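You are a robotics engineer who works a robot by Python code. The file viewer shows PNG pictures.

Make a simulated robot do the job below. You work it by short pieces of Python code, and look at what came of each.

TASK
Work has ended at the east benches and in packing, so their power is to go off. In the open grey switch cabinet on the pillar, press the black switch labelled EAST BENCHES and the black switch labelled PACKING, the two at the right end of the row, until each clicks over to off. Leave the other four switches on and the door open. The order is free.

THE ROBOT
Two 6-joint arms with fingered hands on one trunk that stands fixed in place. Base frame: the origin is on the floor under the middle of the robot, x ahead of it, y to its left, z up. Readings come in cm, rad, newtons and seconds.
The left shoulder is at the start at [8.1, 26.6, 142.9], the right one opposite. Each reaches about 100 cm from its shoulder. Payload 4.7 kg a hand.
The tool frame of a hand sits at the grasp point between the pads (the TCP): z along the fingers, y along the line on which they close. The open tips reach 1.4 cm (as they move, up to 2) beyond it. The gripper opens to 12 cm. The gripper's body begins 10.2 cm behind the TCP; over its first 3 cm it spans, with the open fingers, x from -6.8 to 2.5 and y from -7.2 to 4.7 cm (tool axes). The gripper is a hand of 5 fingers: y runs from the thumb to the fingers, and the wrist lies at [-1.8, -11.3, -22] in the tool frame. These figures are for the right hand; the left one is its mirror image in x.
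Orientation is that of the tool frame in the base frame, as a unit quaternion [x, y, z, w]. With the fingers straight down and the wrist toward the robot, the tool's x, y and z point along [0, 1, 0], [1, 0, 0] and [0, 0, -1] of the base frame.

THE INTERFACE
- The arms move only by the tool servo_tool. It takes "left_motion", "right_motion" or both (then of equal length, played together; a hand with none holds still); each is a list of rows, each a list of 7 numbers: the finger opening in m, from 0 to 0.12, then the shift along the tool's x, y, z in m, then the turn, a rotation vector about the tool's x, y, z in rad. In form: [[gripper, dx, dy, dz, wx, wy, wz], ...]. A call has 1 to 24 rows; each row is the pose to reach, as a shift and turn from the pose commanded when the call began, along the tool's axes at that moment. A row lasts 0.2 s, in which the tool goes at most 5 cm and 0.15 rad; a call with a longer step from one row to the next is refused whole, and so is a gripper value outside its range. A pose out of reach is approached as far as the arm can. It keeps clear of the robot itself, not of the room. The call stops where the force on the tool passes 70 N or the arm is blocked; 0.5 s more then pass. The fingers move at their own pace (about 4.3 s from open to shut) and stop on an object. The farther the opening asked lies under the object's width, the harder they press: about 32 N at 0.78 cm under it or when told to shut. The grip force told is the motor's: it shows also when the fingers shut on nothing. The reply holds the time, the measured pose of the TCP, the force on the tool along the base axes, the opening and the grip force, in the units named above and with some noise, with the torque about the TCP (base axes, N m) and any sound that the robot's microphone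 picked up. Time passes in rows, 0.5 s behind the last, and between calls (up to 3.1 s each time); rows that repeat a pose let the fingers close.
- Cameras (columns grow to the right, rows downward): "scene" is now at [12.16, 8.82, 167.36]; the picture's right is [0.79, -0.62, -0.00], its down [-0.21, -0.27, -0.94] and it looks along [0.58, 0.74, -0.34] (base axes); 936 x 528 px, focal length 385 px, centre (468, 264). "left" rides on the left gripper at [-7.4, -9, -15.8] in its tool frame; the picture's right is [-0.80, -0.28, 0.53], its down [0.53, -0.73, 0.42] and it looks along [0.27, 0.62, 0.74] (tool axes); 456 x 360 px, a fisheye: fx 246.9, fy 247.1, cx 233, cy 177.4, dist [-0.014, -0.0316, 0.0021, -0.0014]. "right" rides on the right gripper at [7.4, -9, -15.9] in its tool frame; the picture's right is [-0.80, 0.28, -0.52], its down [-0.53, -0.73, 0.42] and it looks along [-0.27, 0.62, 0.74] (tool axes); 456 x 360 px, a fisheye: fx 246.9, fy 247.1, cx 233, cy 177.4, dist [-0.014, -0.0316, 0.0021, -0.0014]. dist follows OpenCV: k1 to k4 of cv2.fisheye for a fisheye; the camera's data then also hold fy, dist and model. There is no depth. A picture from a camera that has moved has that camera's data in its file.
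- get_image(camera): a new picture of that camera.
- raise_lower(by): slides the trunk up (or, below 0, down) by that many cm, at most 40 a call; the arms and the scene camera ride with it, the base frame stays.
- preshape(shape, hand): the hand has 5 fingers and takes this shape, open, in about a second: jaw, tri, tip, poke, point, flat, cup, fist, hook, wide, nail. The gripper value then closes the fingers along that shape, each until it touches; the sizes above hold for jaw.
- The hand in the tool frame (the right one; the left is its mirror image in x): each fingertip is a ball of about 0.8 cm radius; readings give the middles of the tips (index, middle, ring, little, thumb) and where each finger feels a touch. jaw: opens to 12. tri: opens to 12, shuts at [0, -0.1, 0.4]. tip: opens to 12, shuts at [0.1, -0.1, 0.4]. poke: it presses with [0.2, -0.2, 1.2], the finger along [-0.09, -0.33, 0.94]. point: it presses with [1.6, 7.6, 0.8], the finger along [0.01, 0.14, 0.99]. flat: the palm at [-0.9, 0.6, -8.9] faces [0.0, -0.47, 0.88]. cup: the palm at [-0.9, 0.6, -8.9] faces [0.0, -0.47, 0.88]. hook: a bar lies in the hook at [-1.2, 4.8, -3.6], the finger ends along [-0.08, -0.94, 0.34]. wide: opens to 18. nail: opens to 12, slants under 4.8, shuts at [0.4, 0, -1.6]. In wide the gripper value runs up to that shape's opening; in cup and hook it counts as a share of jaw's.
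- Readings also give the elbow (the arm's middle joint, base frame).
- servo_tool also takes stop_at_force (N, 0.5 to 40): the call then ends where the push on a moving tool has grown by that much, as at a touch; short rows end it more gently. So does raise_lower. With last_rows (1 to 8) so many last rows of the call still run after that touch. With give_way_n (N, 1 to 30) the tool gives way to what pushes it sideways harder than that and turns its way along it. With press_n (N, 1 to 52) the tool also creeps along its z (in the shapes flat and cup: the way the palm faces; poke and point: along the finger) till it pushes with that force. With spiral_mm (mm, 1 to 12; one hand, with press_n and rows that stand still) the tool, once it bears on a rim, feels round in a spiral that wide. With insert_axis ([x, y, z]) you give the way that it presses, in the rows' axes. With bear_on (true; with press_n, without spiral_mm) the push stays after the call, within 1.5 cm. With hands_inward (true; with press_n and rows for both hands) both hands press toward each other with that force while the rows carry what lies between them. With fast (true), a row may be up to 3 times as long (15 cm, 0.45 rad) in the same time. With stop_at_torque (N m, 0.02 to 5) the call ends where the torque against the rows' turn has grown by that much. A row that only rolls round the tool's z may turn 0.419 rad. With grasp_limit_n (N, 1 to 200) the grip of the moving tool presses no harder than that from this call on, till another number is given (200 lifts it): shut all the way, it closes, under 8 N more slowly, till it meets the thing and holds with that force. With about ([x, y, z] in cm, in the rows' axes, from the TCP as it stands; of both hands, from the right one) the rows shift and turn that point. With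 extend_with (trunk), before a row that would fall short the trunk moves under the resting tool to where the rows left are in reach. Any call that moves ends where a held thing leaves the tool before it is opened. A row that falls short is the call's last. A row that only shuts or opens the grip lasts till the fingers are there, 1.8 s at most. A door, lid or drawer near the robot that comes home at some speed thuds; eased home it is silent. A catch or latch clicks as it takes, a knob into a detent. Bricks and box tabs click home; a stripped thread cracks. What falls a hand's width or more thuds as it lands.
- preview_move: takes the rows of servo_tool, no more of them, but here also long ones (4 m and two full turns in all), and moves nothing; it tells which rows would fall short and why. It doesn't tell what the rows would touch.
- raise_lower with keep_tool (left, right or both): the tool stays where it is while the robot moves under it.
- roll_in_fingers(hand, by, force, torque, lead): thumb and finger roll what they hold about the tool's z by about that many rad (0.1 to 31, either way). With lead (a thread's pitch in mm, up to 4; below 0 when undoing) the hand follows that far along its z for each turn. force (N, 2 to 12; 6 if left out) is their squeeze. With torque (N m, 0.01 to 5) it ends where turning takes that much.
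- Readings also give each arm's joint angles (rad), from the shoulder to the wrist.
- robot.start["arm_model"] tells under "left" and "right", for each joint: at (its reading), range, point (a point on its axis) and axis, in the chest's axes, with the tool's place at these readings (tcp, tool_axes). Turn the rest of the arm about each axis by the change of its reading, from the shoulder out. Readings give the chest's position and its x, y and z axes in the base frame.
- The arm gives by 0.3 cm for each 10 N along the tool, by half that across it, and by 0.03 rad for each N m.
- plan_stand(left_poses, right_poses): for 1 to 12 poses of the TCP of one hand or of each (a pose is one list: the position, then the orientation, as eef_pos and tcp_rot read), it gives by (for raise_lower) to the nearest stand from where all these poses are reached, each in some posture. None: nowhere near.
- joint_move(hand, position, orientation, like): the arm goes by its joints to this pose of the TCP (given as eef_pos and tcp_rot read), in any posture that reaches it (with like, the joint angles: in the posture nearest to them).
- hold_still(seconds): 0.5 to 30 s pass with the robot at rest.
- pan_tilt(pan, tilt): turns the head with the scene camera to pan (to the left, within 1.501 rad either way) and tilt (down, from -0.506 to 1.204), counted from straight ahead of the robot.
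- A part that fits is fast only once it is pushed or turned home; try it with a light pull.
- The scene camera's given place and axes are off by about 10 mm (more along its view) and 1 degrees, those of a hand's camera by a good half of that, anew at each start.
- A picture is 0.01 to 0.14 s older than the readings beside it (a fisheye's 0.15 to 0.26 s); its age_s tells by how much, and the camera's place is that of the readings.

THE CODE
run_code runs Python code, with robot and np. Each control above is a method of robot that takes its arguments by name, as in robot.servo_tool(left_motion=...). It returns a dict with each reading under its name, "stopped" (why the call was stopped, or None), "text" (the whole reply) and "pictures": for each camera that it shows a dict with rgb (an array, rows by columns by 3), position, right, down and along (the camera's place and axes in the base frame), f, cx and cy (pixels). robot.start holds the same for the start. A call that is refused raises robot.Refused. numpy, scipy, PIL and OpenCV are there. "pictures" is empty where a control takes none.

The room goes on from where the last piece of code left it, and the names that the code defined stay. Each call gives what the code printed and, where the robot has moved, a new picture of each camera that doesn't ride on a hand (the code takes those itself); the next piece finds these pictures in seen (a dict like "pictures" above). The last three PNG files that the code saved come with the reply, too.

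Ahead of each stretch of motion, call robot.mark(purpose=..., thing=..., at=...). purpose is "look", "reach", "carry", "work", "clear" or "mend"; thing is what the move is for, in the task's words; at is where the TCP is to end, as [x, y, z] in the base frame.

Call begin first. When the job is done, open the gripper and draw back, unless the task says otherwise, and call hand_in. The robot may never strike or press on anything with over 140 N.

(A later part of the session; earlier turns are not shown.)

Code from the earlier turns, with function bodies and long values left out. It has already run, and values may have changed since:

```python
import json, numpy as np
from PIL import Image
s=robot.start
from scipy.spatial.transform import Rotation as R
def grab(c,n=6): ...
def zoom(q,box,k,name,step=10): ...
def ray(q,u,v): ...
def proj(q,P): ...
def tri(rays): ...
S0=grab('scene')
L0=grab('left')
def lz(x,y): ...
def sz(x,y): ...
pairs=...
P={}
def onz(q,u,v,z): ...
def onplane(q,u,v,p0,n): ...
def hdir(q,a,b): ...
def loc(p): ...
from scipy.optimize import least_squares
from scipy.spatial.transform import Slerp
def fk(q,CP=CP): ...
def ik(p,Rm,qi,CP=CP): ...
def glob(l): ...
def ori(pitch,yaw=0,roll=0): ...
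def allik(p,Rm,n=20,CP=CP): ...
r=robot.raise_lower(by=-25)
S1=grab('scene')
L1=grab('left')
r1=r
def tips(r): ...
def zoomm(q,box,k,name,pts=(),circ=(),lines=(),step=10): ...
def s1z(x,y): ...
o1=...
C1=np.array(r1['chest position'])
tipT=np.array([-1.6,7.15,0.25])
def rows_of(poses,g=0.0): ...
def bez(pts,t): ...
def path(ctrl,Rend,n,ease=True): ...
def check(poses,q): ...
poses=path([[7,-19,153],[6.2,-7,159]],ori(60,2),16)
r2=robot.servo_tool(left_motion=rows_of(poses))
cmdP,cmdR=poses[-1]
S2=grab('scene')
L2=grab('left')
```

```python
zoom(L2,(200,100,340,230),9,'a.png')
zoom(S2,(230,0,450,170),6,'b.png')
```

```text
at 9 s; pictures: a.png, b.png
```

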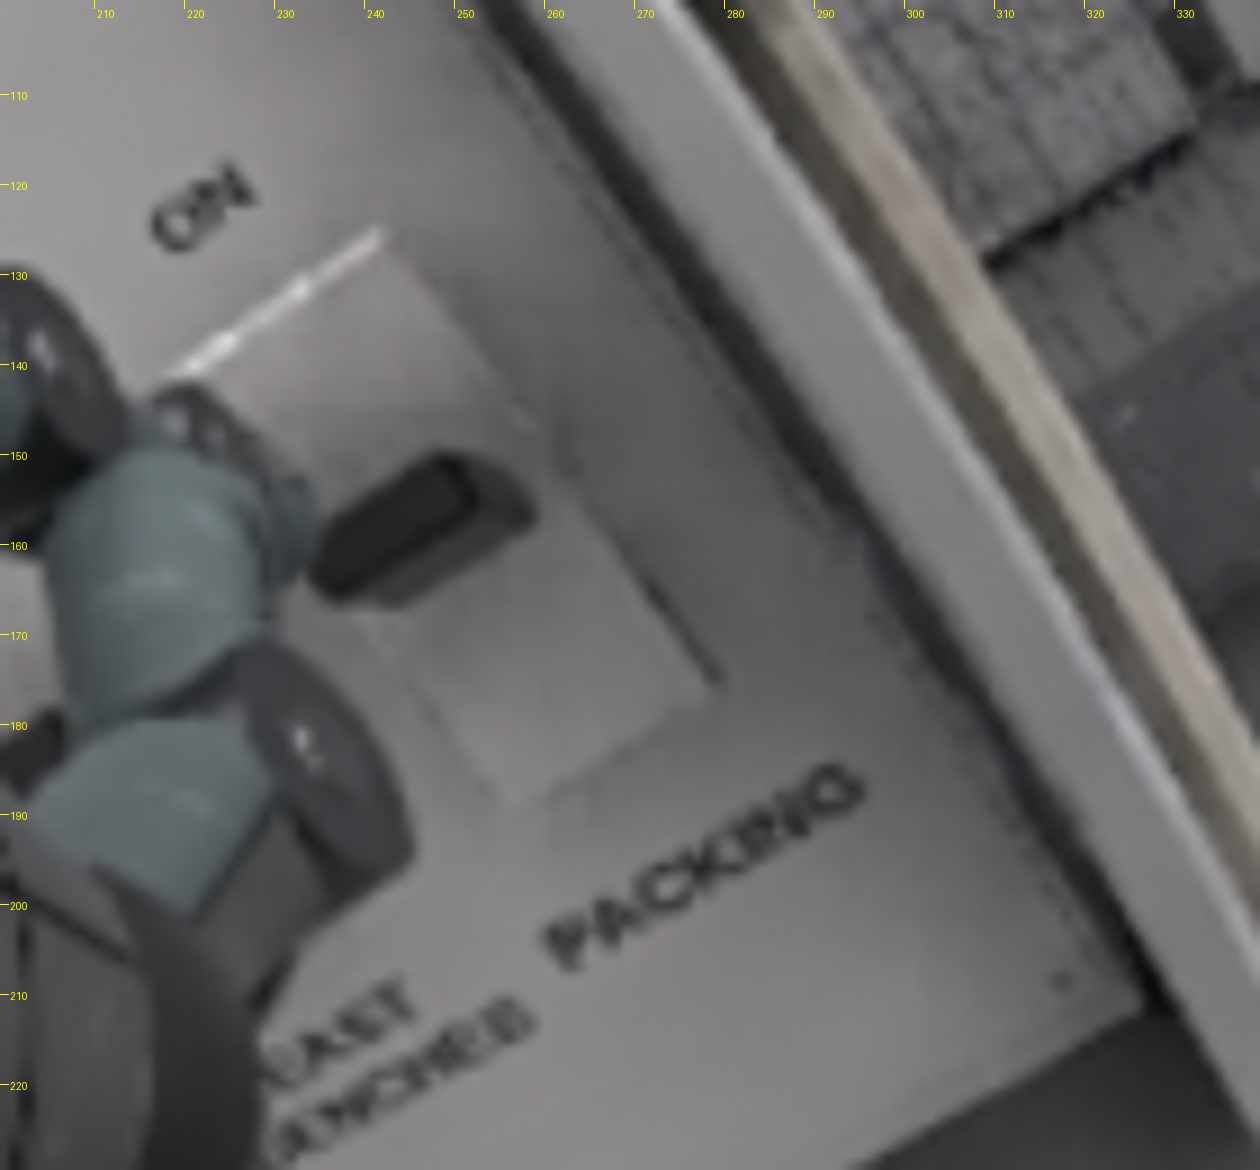

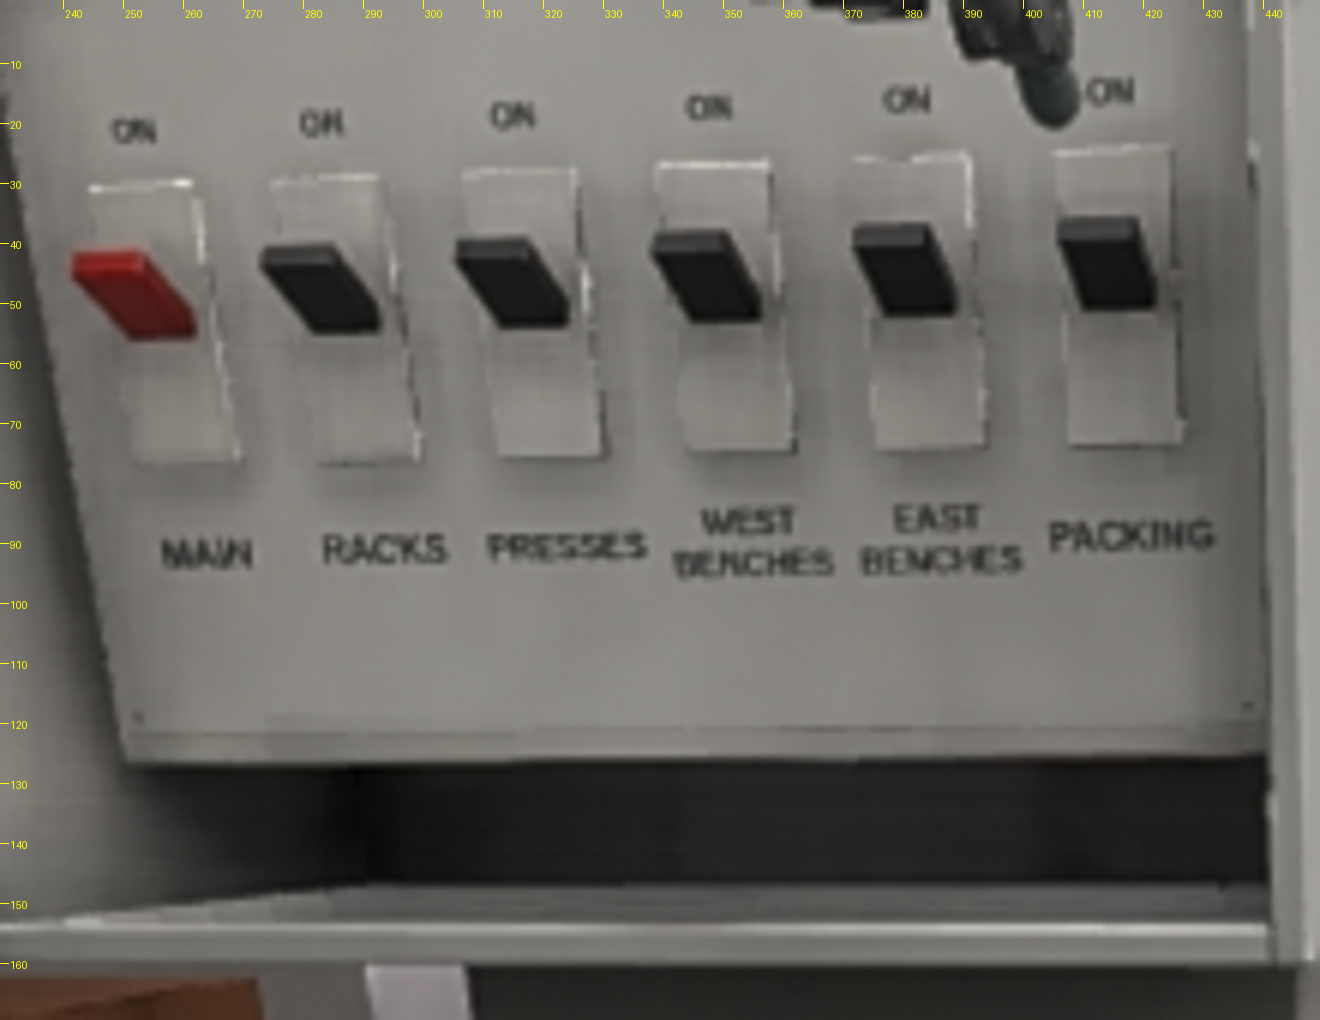

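```python
s2=lambda x,y:(x/6+230-.5,y/6-.5)
l2=lambda x,y:(x/9+200-.5,y/9+100-.5)
l2b=lambda x,y:(x/3-.5,y/3-.5)
s0a=lambda x,y:(x/10+350-.5,y/10+140-.5)
obs=[]
def add(q,c,name,i,uv,sg=.5): obs.append((q,c,name,i,np.array(uv),sg))
for i,u in enumerate([(275.1,159.8),(303.1,159.8),(331.8,159.8),(361.1,159.8),(390.9,159.9),(421,160)]): add(S0,0,'on',i,u)
for i,u in enumerate([(134,131),(322,124),(513,115),(709,108),(907,100),(1110,92)]): add(S2,0,'on',i,s2(*u))
for i in range(5): add(L0,1,'on',i,pairs['ON%d'%(i+1)][1])
add(L2,1,'on',5,l2(203,209))
for i,u in {0:(277,685),1:(411,686),2:(548,689),5:(971,698)}.items(): add(S0,0,'lab',i,sz(*u))
for i,u in {0:(207,554),1:(385,550),2:(567,547),5:(1131,536)}.items(): add(S2,0,'lab',i,s2(*u))
add(L0,1,'lab',1,lz(736,786));add(L0,1,'lab',2,lz(779,660))
add(L2,1,'lab',5,l2(700,869),.8);add(L2,1,'lab',1,l2b(464,792),.8);add(L2,1,'lab',0,l2b(406,820),.8)
for i,u in {3:(90,424),4:(390,427),5:(697,430)}.items(): add(S0,0,'tip',i,s0a(*u))
for i,u in enumerate([(107,262),(297,254),(492,248),(690,241),(891,235),(1098,229)]): add(S2,0,'tip',i,s2(*u))
for i in (1,2,3,4): add(L0,1,'tip',i,pairs['tip%d'%(i+1)][1],1)
add(L2,1,'tip',5,l2(393,527))
for i,u in {3:(139,497),4:(434,501),5:(728,506)}.items(): add(S0,0,'root',i,s0a(*u))
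for i,u in enumerate([(163,339),(347,333),(534,327),(726,322),(922,316),(1120,310)]): add(S2,0,'root',i,s2(*u))
add(L2,1,'root',5,l2(468,565),.8)
add(S0,0,'sBR',0,sz(1058,814));add(S2,0,'sBR',0,s2(1248,706));add(L2,1,'sBR',0,l2(1062,980))
add(S0,0,'sTR',0,sz(1036,130));add(L2,1,'sTR',0,l2b(581,116))
add(S0,0,'plate',5,s0a(735,680));add(S2,0,'plate',5,s2(1125,443));add(L2,1,'plate',5,l2(612,752),1)
add(S2,0,'f',tips(r2)[0],(404.7,15.3),1)
add(S1,0,'f',tips(r1)[0],(506.8,92.3),1.5)
add(S0,0,'f',tips(s)[0],(499,94.8),1.5)
add(S0,0,'f',tips(s)[4],(390.5,89),2)
add(L2,1,'f',tips(r2)[0],(226.5,157.5),2)
add(L1,1,'f',tips(r1)[0],(226.5,157.5),2)
views=[S0,S1,S2,L0,L1,L2]
def corr(q,d):
    B=np.c_[q['right'],q['down'],q['along']];B2=B@R.from_rotvec(d[3:]).as_matrix()
    o=dict(q);o['position']=q['position']+B@d[:3];o['right'],o['down'],o['along']=B2.T;return o
def mp(x,name,i):
    x0,y0,yaw,sp,zon,zlab,dt,zt,dr,zr,xs,z1,z2,zp=x[:14]
    l={'on':[(i-4)*sp,0,zon],'lab':[(i-4)*sp,0,zlab],'tip':[(i-4)*sp,dt,zt],'root':[(i-4)*sp,dr,zr],'plate':[(i-4)*sp,dr,zp],'sBR':[xs,0,z1],'sTR':[xs,0,z2]}[name]
    c,sn=np.cos(yaw),np.sin(yaw)
    return glob([x0+c*l[0]-sn*l[1],y0+sn*l[0]+c*l[1],l[2]])
def res(x):
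    out=[]
    for q,c,name,i,uv,sg in obs:
        j=[k for k,v in enumerate(views) if v is q][0]
        qq=corr(q,x[14+6*c:20+6*c]+x[26+6*j:32+6*j])
        out+=list((proj(qq,i if name=='f' else mp(x,name,i))-uv)/sg)
    out+=list(x[14:20]/[.6,.6,1,.012,.012,.012])+list(x[20:26]/[.35,.35,.55,.007,.007,.007])+list(x[26:]/np.tile([.05]*3+[.0015]*3,len(views)))
    return np.array(out)
x0=np.r_[0,0,0,6.15,160.8,149,-2.7,156.8,-.4,155,10,144,170,151,np.zeros(12+6*len(views))]
fit=least_squares(res,x0,x_scale='jac');X=fit.x
sd=np.sqrt(np.diag(np.linalg.inv(fit.jac.T@fit.jac)))
print(X[:14],sd[:14],X[14:17],np.degrees(X[17:20]),X[20:23],np.degrees(X[23:26]),np.sqrt(np.mean(fit.fun**2)),sep='\n')
for i in (3,4,5): print(i,loc(mp(X,'tip',i)),loc(mp(X,'root',i)))
print(fit.fun[:2*len(obs)].reshape(-1,2)[-16:])
```

```text
[  0.22   0.26  -0.02   6.22 160.58 148.55  -2.6  156.51  -0.38 154.74
   9.73 143.54 170.61 151.13]
[0.14 0.21 0.01 0.04 0.1  0.12 0.08 0.1  0.08 0.1  0.07 0.15 0.12 0.12]
[-0.42  0.24 -0.09]
[-0.06  0.08  0.41]
[-0.15 -0.15  1.02]
[-0.01  0.04  0.21]
0.35159811558530185
3 [ -6.04  -2.22 156.51] [ -6.    -0.   154.74]
4 [  0.17  -2.34 156.51] [  0.22  -0.12 154.74]
5 [  6.39  -2.46 156.51] [  6.43  -0.24 154.74]
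[[-0.34  0.3 ]
 [-0.07 -0.56]
 [ 0.05  0.31]
 [ 0.02 -0.09]
 [-0.41  0.07]
 [-0.03  0.01]
 [ 0.21 -0.18]
 [-0.12 -0.3 ]
 [ 0.08  0.05]
 [ 0.19  0.26]
 [ 0.37  0.44]
 [-0.33 -0.2 ]
 [ 0.46 -0.06]
 [-0.25 -0.08]
 [ 0.5  -0.11]
 [-0.71  0.52]]
at 9 s; pictures: none, as the robot has not moved
```

```python
tipT=np.array(r2['left_fingertips'][0])
cmdP=np.array(r2['left_eef_pos']);cmdR=R.from_quat(r2['left_tcp_rot']).as_matrix()
way=[[6.4,-6.2,158.8],[6.4,-5.2,158.8],[6.4,-4.2,158.8],[6.4,-3.3,158.75],[6.4,-2.6,158.6],[6.4,-2.15,158.3],[6.4,-2.0,157.9]]+[[6.4,-2.0,z] for z in np.arange(157.6,155.69,-.27)]
poses=[(glob(l)-cmdR@tipT,cmdR) for l in way]
robot.mark(purpose='work',thing='black switch labelled PACKING',at=[float(x) for x in poses[-1][0]])
r3=robot.servo_tool(left_motion=rows_of(poses),stop_at_force=16);print(r3['text'],r3['stopped'])
if not r3['stopped']: cmdP,cmdR=poses[-1]
print(way[-1],loc(tips(r3)[0]),loc(np.array(r3['left_eef_pos'])+cmdR@tipT))
S3=grab('scene');L3=grab('left')
zoomm(S3,(320,0,480,110),8,'a.png',circ=tips(r3)[:1])
zoomm(L3,(150,80,330,230),6,'b.png',circ=tips(r3)[:1])
```

```text
time_s: 13.9
left_eef_pos: [46.48, 71.68, 152.61]
left_tcp_rot: [0.344, 0.901, 0.245, 0.094]
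left_wrist_force: [-1.0, -1.0, 3.4]
left_torque: [0.11, -0.11, -0.04]
left_opening: 11.43
left_finger_force: 0.1
left_shape: point
left_fingertips: [[-1.73, 7.6, -0.21], [1.09, -0.92, -6.83], [3.04, -1.15, -7.52], [4.39, -1.22, -8.08], [-2.04, 3.66, -3.16]]
left_touch: [[-1.68, 7.21, 0.29], -, -, -, -]
left_joint angles: [0.384, 2.41, 0.0, 1.433, 1.541, -1.192, 0.812]
left_elbow: [2.68, 55.49, 149.32]
right_eef_pos: [70.67, 6.51, 145.91]
right_tcp_rot: [0.707, 0.707, -0.001, 0.0]
right_wrist_force: [0.2, -0.5, -0.1]
right_torque: [0.02, 0.0, -0.02]
right_opening: 12.0
right_finger_force: 0.1
right_shape: jaw
right_fingertips: [[0.71, 6.77, 0.43], [-1.27, 6.82, 0.49], [-3.35, 6.87, 0.08], [-5.04, 6.74, -2.19], [-0.01, -6.88, 0.26]]
right_joint angles: [2.206, 0.099, 0.0, 0.422, 0.239, -1.902, 0.471]
right_elbow: [40.56, -9.32, 144.79]
left joints allow a turn about the tool's z of: [1.396, -0.524]
trunk travel left (down, up): [-65.3, 28.7]
chest position: [0.32, 0.28, 117.66]
chest axes: [[1.0, -0.0001, -0.003], [0.0, 1.0, -0.0023], [0.003, 0.0023, 1.0]]
head pan, tilt: [0.904, 0.342] None
[6.4, -2.0, np.float64(155.70999999999992)] [  6.43  -2.05 156.64] [  6.35  -2.23 155.85]
at 14 s; pictures: scene, a.png, b.png
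```

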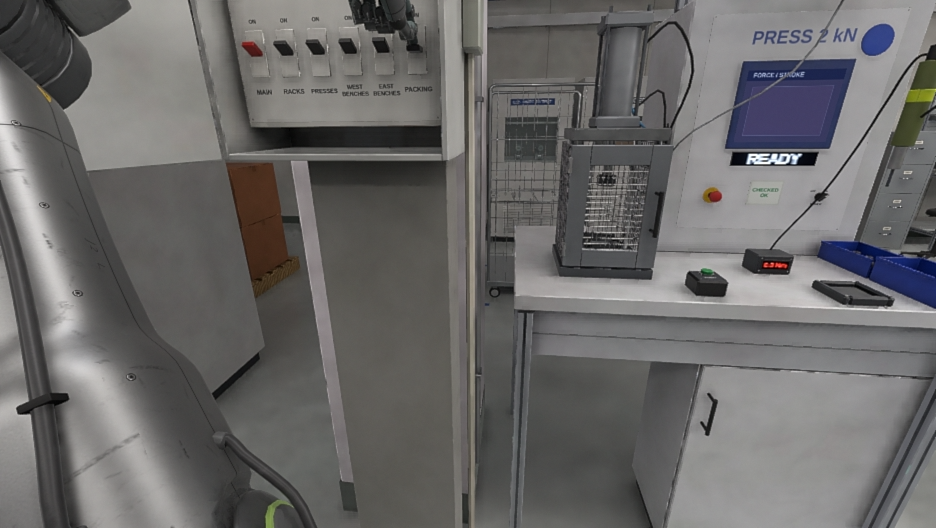

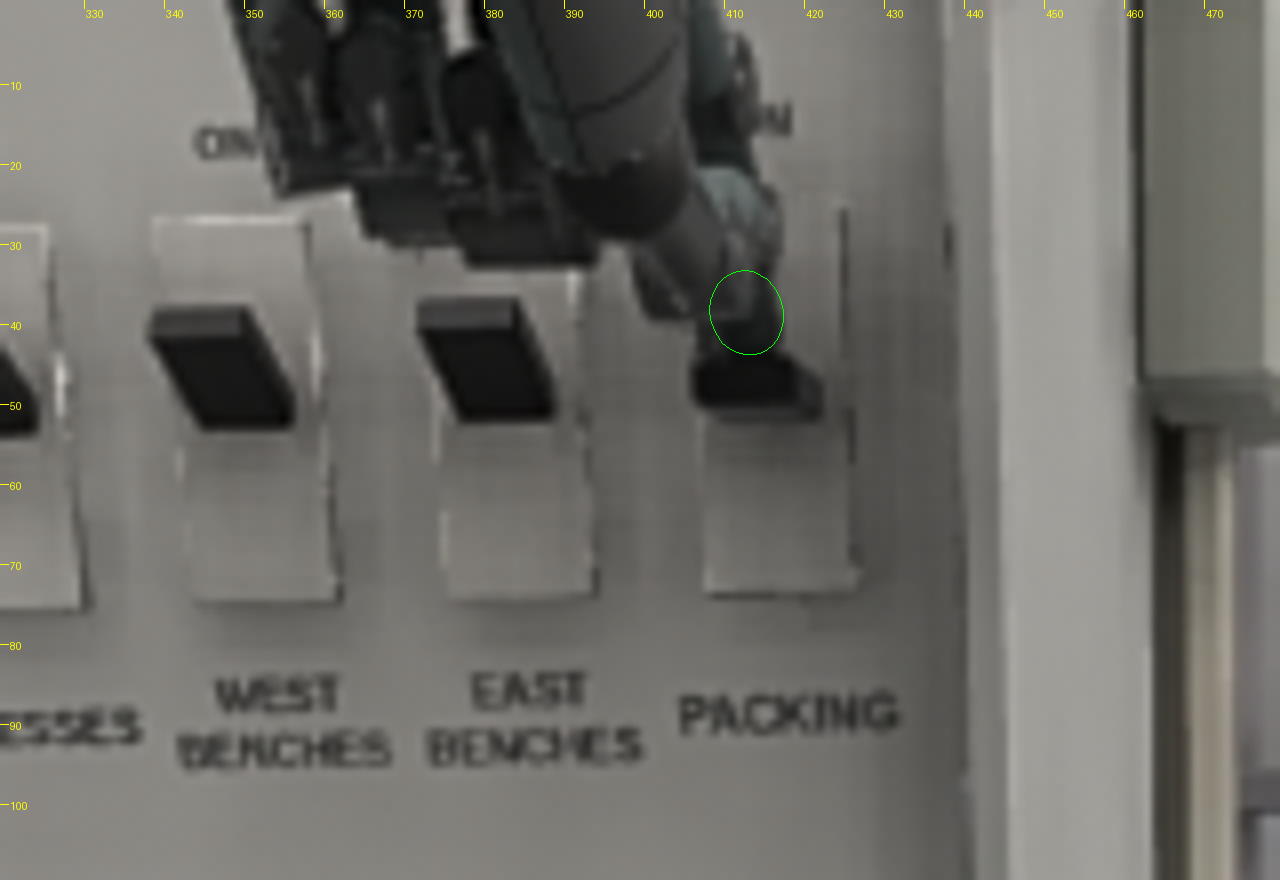

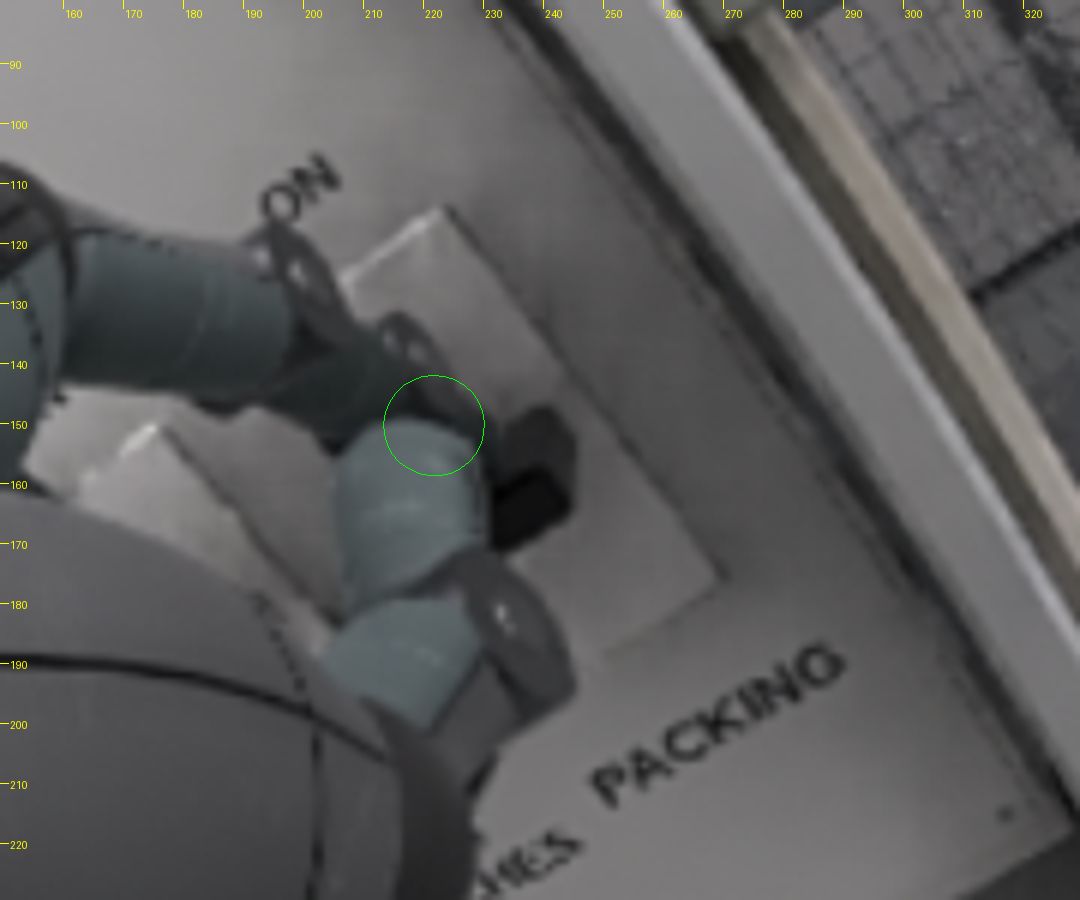

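```python
way=[[6.4,-2.0,z] for z in np.linspace(155.45,154.7,4)]
poses=[(glob(l)-cmdR@tipT,cmdR) for l in way]
robot.mark(purpose='work',thing='black switch labelled PACKING',at=[float(x) for x in poses[-1][0]])
r4=robot.servo_tool(left_motion=rows_of(poses),stop_at_force=12);print(r4['text'],r4['stopped'])
if not r4['stopped']: cmdP,cmdR=poses[-1]
print(way[-1],loc(tips(r4)[0]),loc(np.array(r4['left_eef_pos'])+cmdR@tipT))
S4=grab('scene');L4=grab('left')
zoomm(S4,(320,0,480,110),8,'a.png',circ=tips(r4)[:1])
zoomm(L4,(150,80,330,230),6,'b.png',circ=tips(r4)[:1])
```

```text
time_s: 15.8
left_eef_pos: [46.52, 71.9, 151.5]
left_tcp_rot: [0.345, 0.902, 0.243, 0.094]
left_wrist_force: [0.2, -0.1, 0.1]
left_torque: [0.06, -0.06, -0.03]
left_opening: 0.0
left_finger_force: 0.0
left_shape: point
left_fingertips: [[-1.76, 7.62, -0.13], [1.09, -0.92, -6.83], [3.04, -1.15, -7.52], [4.39, -1.22, -8.08], [-2.04, 3.66, -3.16]]
left_touch: [[-1.74, 7.59, 0.65], -, -, -, -]
left_joint angles: [0.405, 2.382, 0.0, 1.464, 1.508, -1.211, 0.833]
left_elbow: [2.58, 55.95, 148.18]
right_eef_pos: [70.73, 6.52, 145.98]
right_tcp_rot: [0.707, 0.707, -0.001, 0.0]
right_wrist_force: [-0.1, -0.3, 0.2]
right_torque: [0.0, 0.0, -0.01]
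right_opening: 12.0
right_finger_force: 0.1
right_shape: jaw
right_fingertips: [[0.71, 6.77, 0.43], [-1.27, 6.82, 0.49], [-3.35, 6.87, 0.08], [-5.04, 6.74, -2.19], [-0.01, -6.88, 0.26]]
right_joint angles: [2.204, 0.099, 0.0, 0.424, 0.239, -1.902, 0.471]
right_elbow: [40.56, -9.32, 144.79]
left joints allow a turn about the tool's z of: [1.396, -0.524]
trunk travel left (down, up): [-65.3, 28.7]
chest position: [0.33, 0.32, 117.66]
chest axes: [[1.0, 0.0, -0.0032], [0.0, 1.0, -0.0026], [0.0032, 0.0026, 1.0]]
head pan, tilt: [0.904, 0.342]
heard: click None
[6.4, -2.0, np.float64(154.7)] [  6.34  -1.79 155.45] [  6.23  -2.05 154.74]
at 16 s; pictures: scene, a.png, b.png
```

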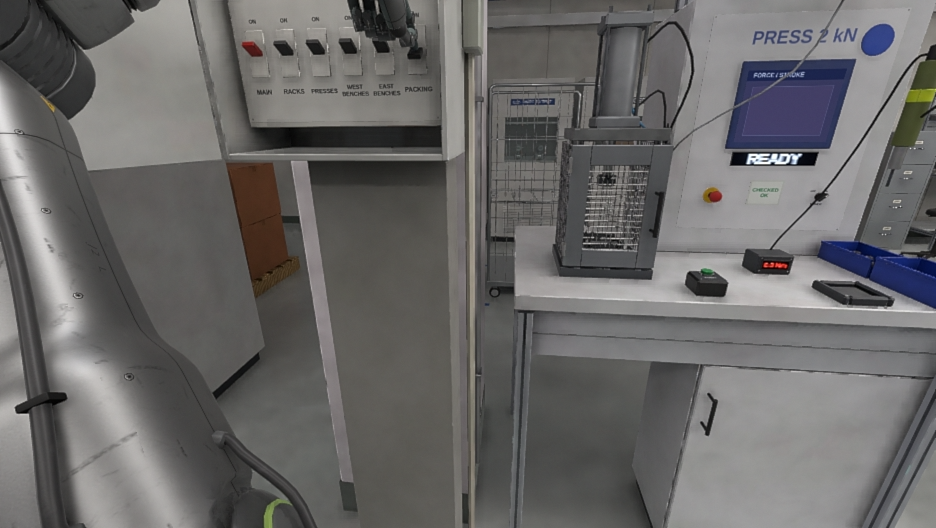

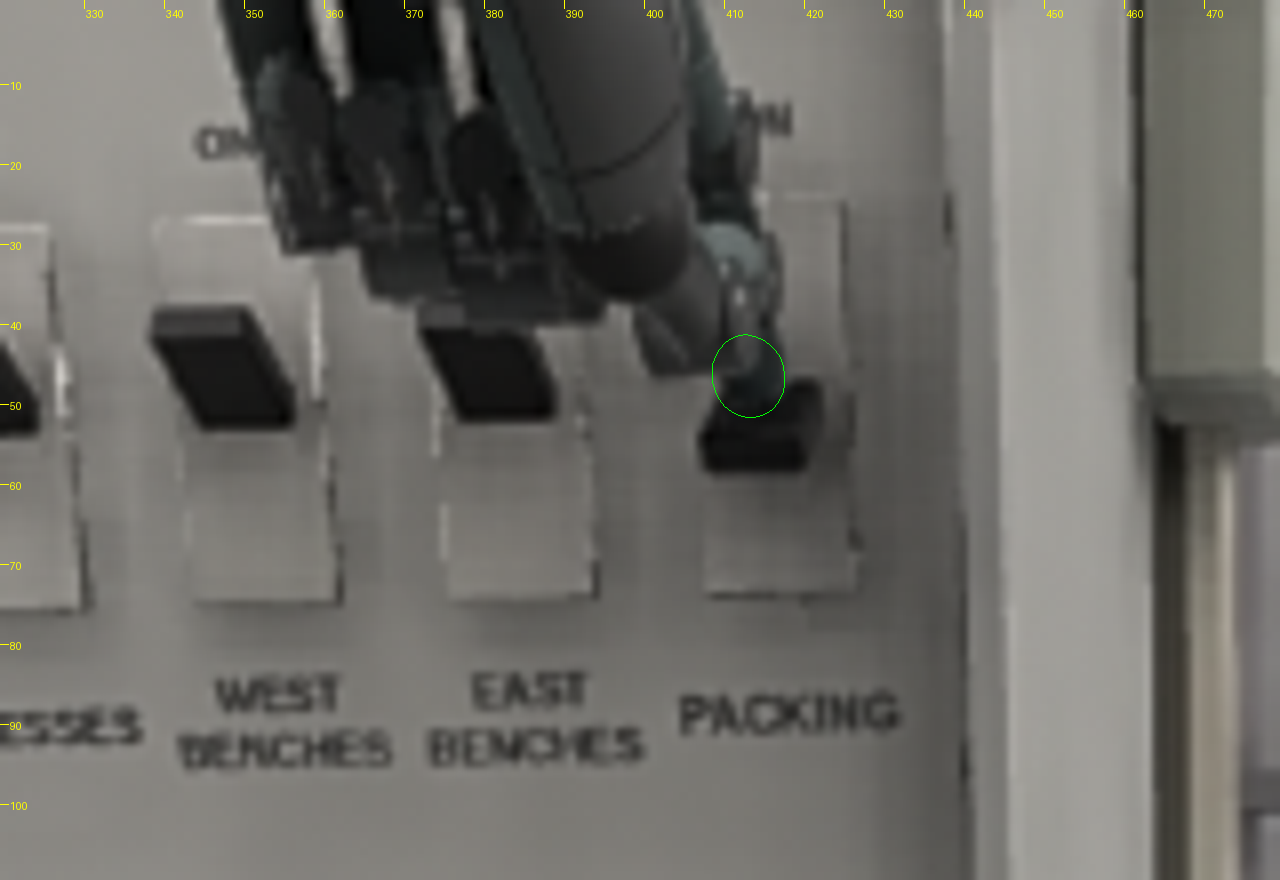

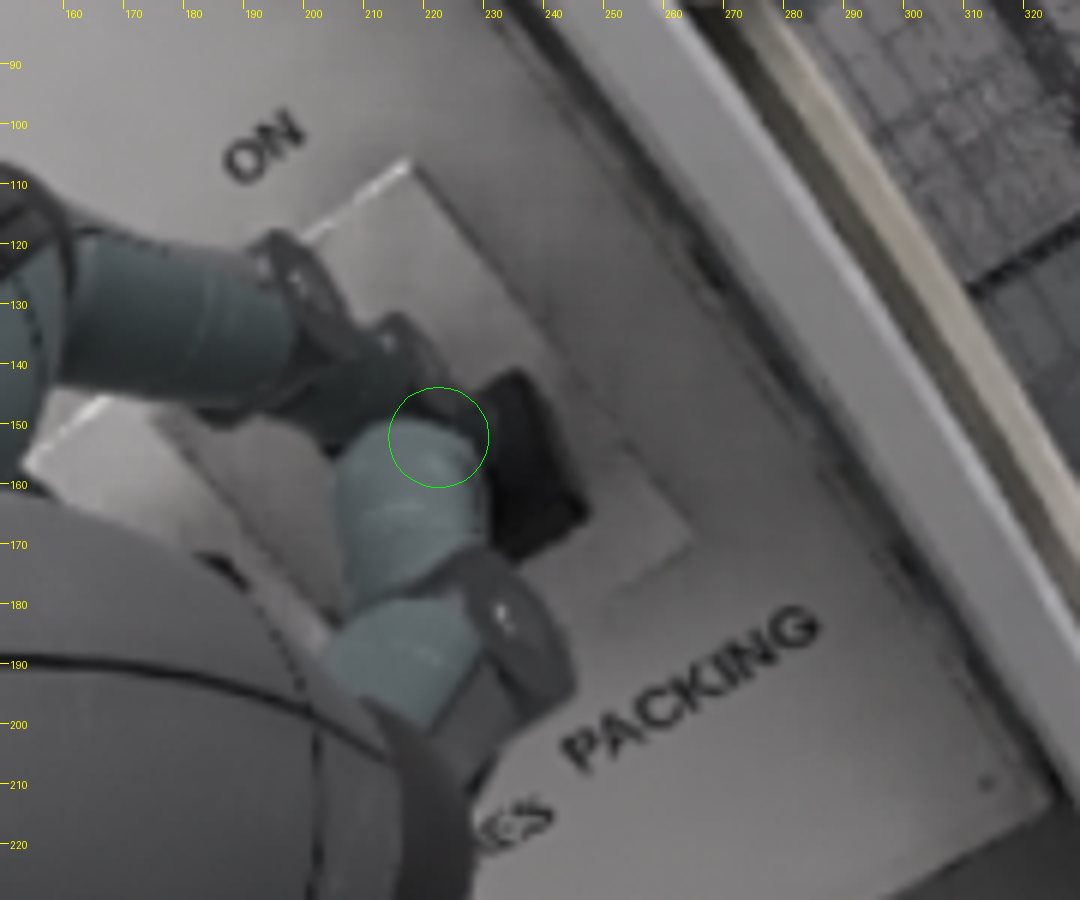

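```python
R5=ori(60,7)
poses=path([[6.4,-3.2,159.5],[2.0,-3.2,160.2],[0.28,-2.0,158.3]],R5,11)
down=[(glob([0.28,-1.95,z])-R5@tipT,R5) for z in np.linspace(157.95,154.7,10)]
check(poses+down[-1:],r4['left_joint angles'])
pv=robot.preview_move(left_motion=rows_of(poses+down))['text'];print(pv)
if 'every row is in reach' in pv:
    robot.mark(purpose='reach',thing='black switch labelled EAST BENCHES',at=[float(x) for x in poses[-1][0]])
    r5=robot.servo_tool(left_motion=rows_of(poses));print(r5['text'],r5['stopped'])
    if not r5['stopped']: cmdP,cmdR=poses[-1]
    print(loc(tips(r5)[0]),loc(np.array(r5['left_eef_pos'])+cmdR@tipT))
    S5=grab('scene');L5=grab('left')
    zoomm(S5,(320,0,480,110),8,'a.png',circ=tips(r5)[:1])
    zoomm(L5,(150,80,330,230),6,'b.png',circ=tips(r5)[:1])
```

```text
[  6.39  -2.07 154.99] [ 0.37  2.4   0.    1.44  1.53 -1.19  0.82] 0.0 [  2.98  55.65 148.92]
[  6.32  -2.26 155.77] [ 0.35  2.42  0.    1.41  1.56 -1.18  0.81] 0.0 [  3.    54.94 149.57]
[  6.04  -2.51 156.83] [ 0.33  2.44  0.    1.38  1.59 -1.17  0.79] 0.0 [  3.04  54.11 150.3 ]
[  5.45  -2.74 157.9 ] [ 0.32  2.46  0.    1.35  1.62 -1.18  0.77] 0.0 [  3.05  53.45 150.84]
[  4.53  -2.88 158.73] [ 0.32  2.47  0.    1.32  1.63 -1.19  0.74] 0.0 [  2.99  53.17 151.06]
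[  3.41  -2.88 159.19] [ 0.33  2.47  0.    1.3   1.62 -1.2   0.72] 0.0 [  2.88  53.29 150.94]
[  2.3   -2.74 159.26] [ 0.34  2.46  0.    1.29  1.61 -1.22  0.71] 0.0 [  2.74  53.71 150.58]
[  1.37  -2.51 159.04] [ 0.36  2.44  0.    1.29  1.58 -1.23  0.71] 0.0 [  2.63  54.27 150.11]
[  0.74  -2.26 158.7 ] [ 0.37  2.42  0.    1.29  1.56 -1.24  0.72] 0.0 [  2.58  54.78 149.65]
[  0.39  -2.07 158.41] [ 0.38  2.41  0.    1.3   1.54 -1.25  0.72] 0.0 [  2.57  55.14 149.33]
[  0.28  -2.   158.3 ] [ 0.38  2.41  0.    1.3   1.53 -1.25  0.72] 0.0 [  2.57  55.26 149.22]
[  0.28  -1.95 154.7 ] [ 0.51  2.29  0.    1.44  1.38 -1.35  0.8 ] 0.0 [  2.31  58.87 145.47]
every row is in reach
left fingertips at the last pose, as now bent (base frame): [[47.7, 79.8, 155.4], [39.1, 72.9, 156.9], [37.2, 73.6, 157.4], [35.9, 74.2, 157.8], [45.1, 75.6, 156.1]]
time_s: 18.6
left_eef_pos: [42.65, 75.54, 155.12]
left_tcp_rot: [0.306, 0.915, 0.247, 0.085]
left_wrist_force: [-0.3, 0.0, -0.3]
left_torque: [0.04, 0.01, -0.02]
left_opening: 11.44
left_finger_force: 0.0
left_shape: point
left_fingertips: [[-1.68, 7.45, -0.07], [1.09, -0.92, -6.83], [3.04, -1.15, -7.52], [4.39, -1.22, -8.08], [-2.04, 3.66, -3.16]]
left_joint angles: [0.419, 2.402, 0.0, 1.323, 1.513, -1.271, 0.731]
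left_elbow: [2.07, 55.6, 148.97]
right_eef_pos: [70.73, 6.54, 145.98]
right_tcp_rot: [0.707, 0.707, -0.001, 0.0]
right_wrist_force: [-0.2, -0.5, -1.5]
right_torque: [0.03, 0.03, 0.05]
right_opening: 12.0
right_finger_force: 0.0
right_shape: jaw
right_fingertips: [[0.71, 6.77, 0.43], [-1.27, 6.82, 0.49], [-3.35, 6.87, 0.08], [-5.04, 6.74, -2.19], [-0.01, -6.88, 0.26]]
right_joint angles: [2.204, 0.099, 0.0, 0.424, 0.239, -1.904, 0.471]
right_elbow: [40.56, -9.32, 144.79]
left joints allow a turn about the tool's z of: [1.222, -0.524]
trunk travel left (down, up): [-65.3, 28.7]
chest position: [0.34, 0.23, 117.62]
chest axes: [[1.0, 0.0, -0.0032], [0.0, 1.0, -0.0028], [0.0032, 0.0028, 1.0]]
head pan, tilt: [0.904, 0.342] None
[  0.4   -1.88 158.95] [  0.35  -2.02 158.37]
at 19 s; pictures: scene, a.png, b.png
```

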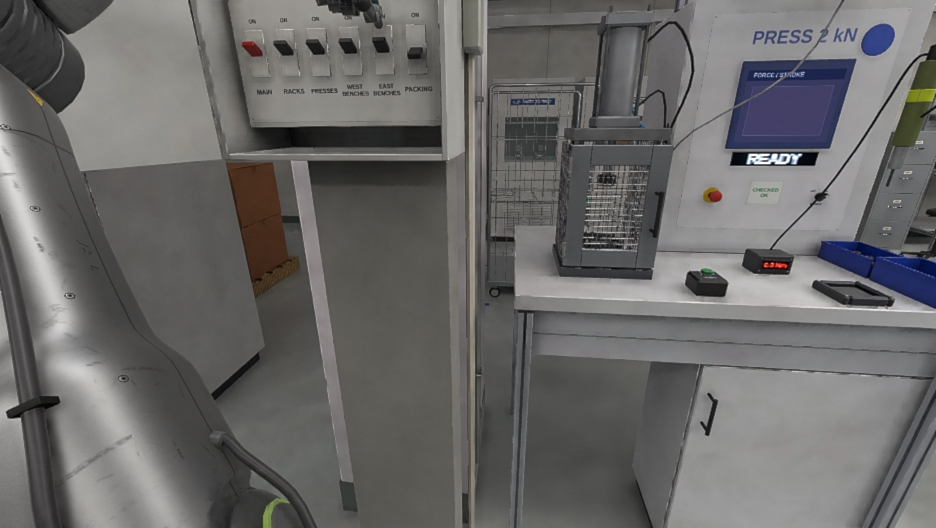

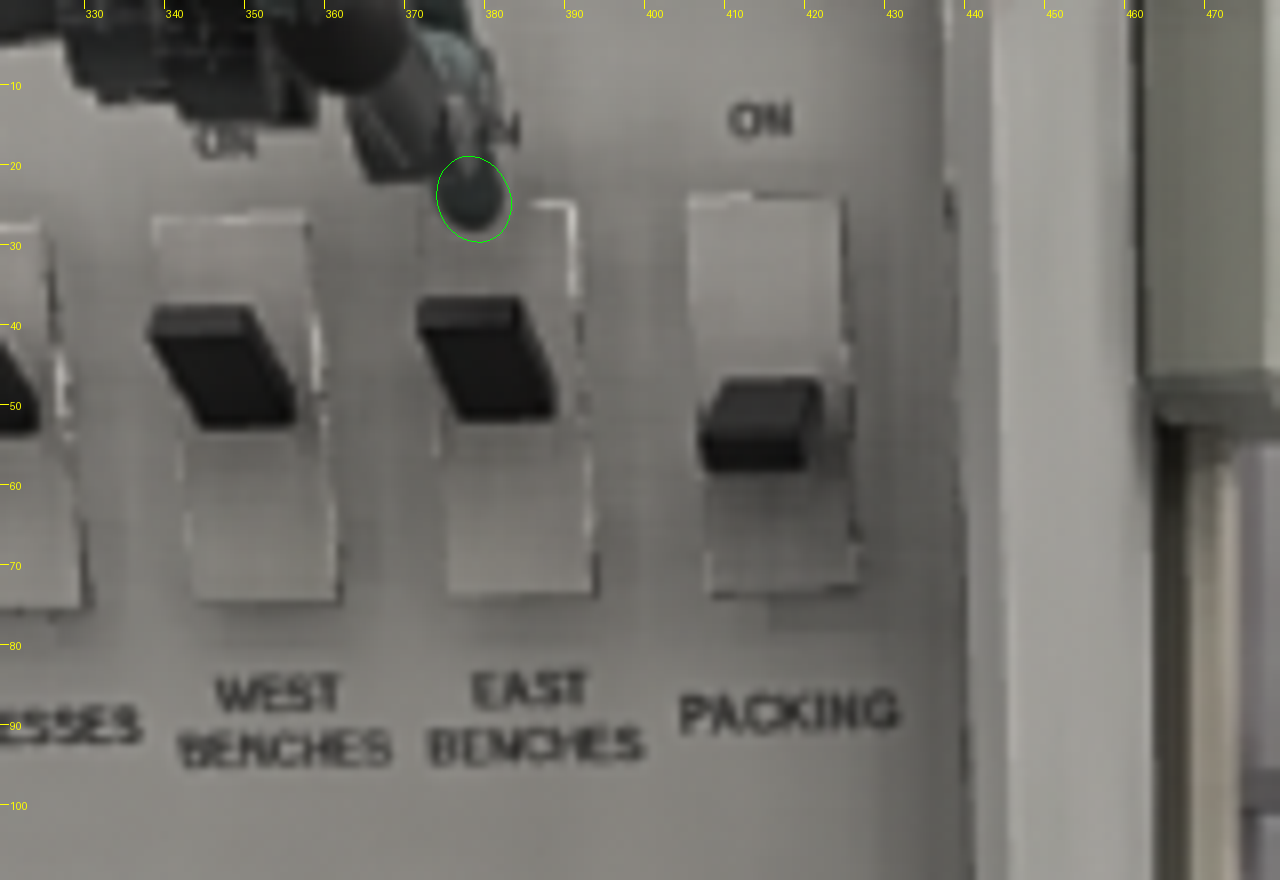

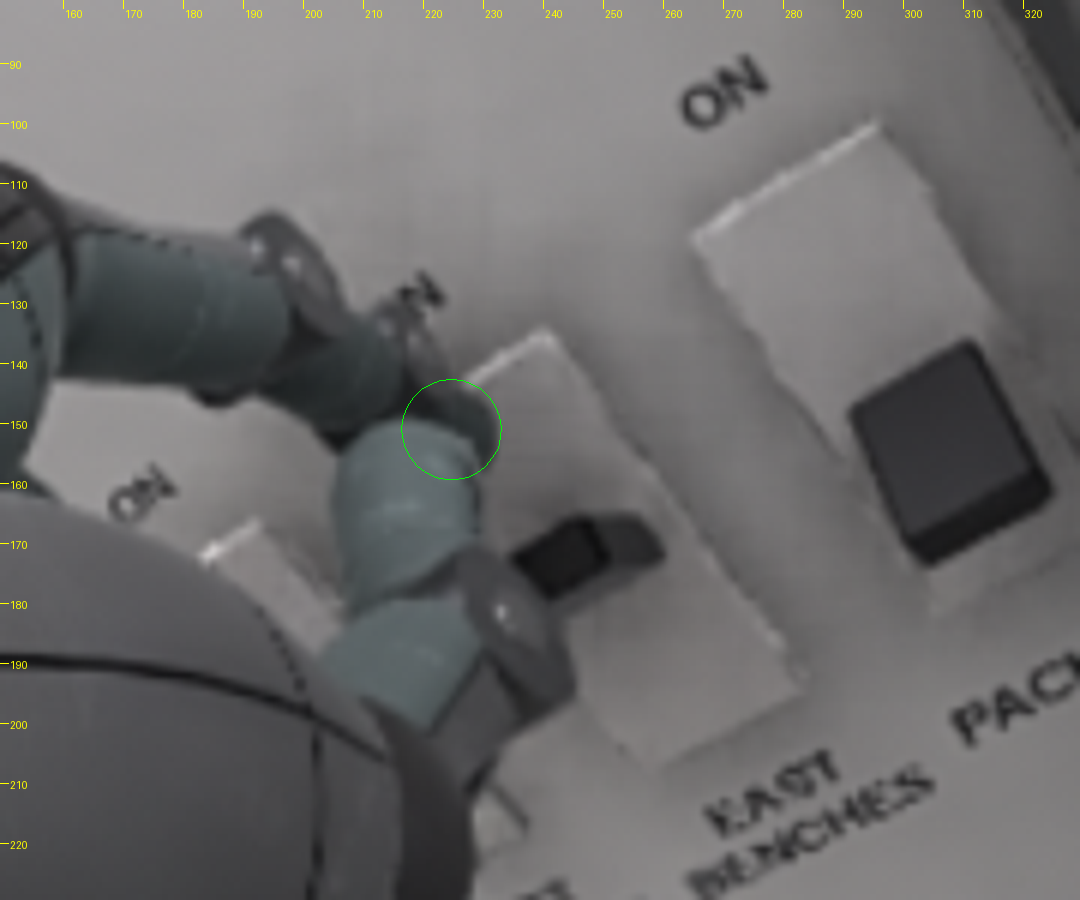

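```python
poses=[(glob([0.25,-1.98,z])-R5@tipT,R5) for z in np.linspace(157.95,154.75,10)]
robot.mark(purpose='work',thing='black switch labelled EAST BENCHES',at=[float(x) for x in poses[-1][0]])
r6=robot.servo_tool(left_motion=rows_of(poses),stop_at_force=15);print(r6['text'],r6['stopped'])
if not r6['stopped']: cmdP,cmdR=poses[-1]
print(loc(tips(r6)[0]),loc(np.array(r6['left_eef_pos'])+cmdR@tipT))
S6=grab('scene');L6=grab('left')
zoomm(S6,(320,0,480,110),8,'a.png',circ=tips(r6)[:1])
zoomm(L6,(150,80,330,230),6,'b.png',circ=tips(r6)[:1])
```

```text
time_s: 21.2
left_eef_pos: [42.55, 75.68, 151.57]
left_tcp_rot: [0.306, 0.915, 0.248, 0.085]
left_wrist_force: [-0.4, 0.0, -0.6]
left_torque: [0.0, 0.03, -0.01]
left_opening: 11.44
left_finger_force: 0.0
left_shape: point
left_fingertips: [[-1.6, 7.33, 0.01], [1.09, -0.92, -6.83], [3.04, -1.15, -7.52], [4.39, -1.22, -8.08], [-2.04, 3.66, -3.16]]
left_touch: [[-1.73, 7.4, 0.83], -, -, -, -]
left_joint angles: [0.552, 2.279, 0.0, 1.463, 1.353, -1.375, 0.799]
left_elbow: [1.93, 58.92, 145.03]
right_eef_pos: [70.71, 6.52, 145.99]
right_tcp_rot: [0.707, 0.707, -0.001, 0.0]
right_wrist_force: [0.0, -0.4, -0.3]
right_torque: [0.01, 0.0, -0.01]
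right_opening: 12.0
right_finger_force: 0.0
right_shape: jaw
right_fingertips: [[0.71, 6.77, 0.43], [-1.27, 6.82, 0.49], [-3.35, 6.87, 0.08], [-5.04, 6.74, -2.19], [-0.01, -6.88, 0.26]]
right_joint angles: [2.204, 0.099, 0.0, 0.424, 0.239, -1.902, 0.471]
right_elbow: [40.56, -9.32, 144.79]
left joints allow a turn about the tool's z of: [1.571, -0.873]
trunk travel left (down, up): [-65.3, 28.7]
chest position: [0.31, 0.22, 117.62]
chest axes: [[1.0, 0.0, -0.003], [0.0, 1.0, -0.0027], [0.003, 0.0027, 1.0]]
head pan, tilt: [0.904, 0.342]
heard: click None
[  0.16  -1.93 155.28] [  0.18  -1.99 154.82]
at 21 s; pictures: scene, a.png, b.png
```

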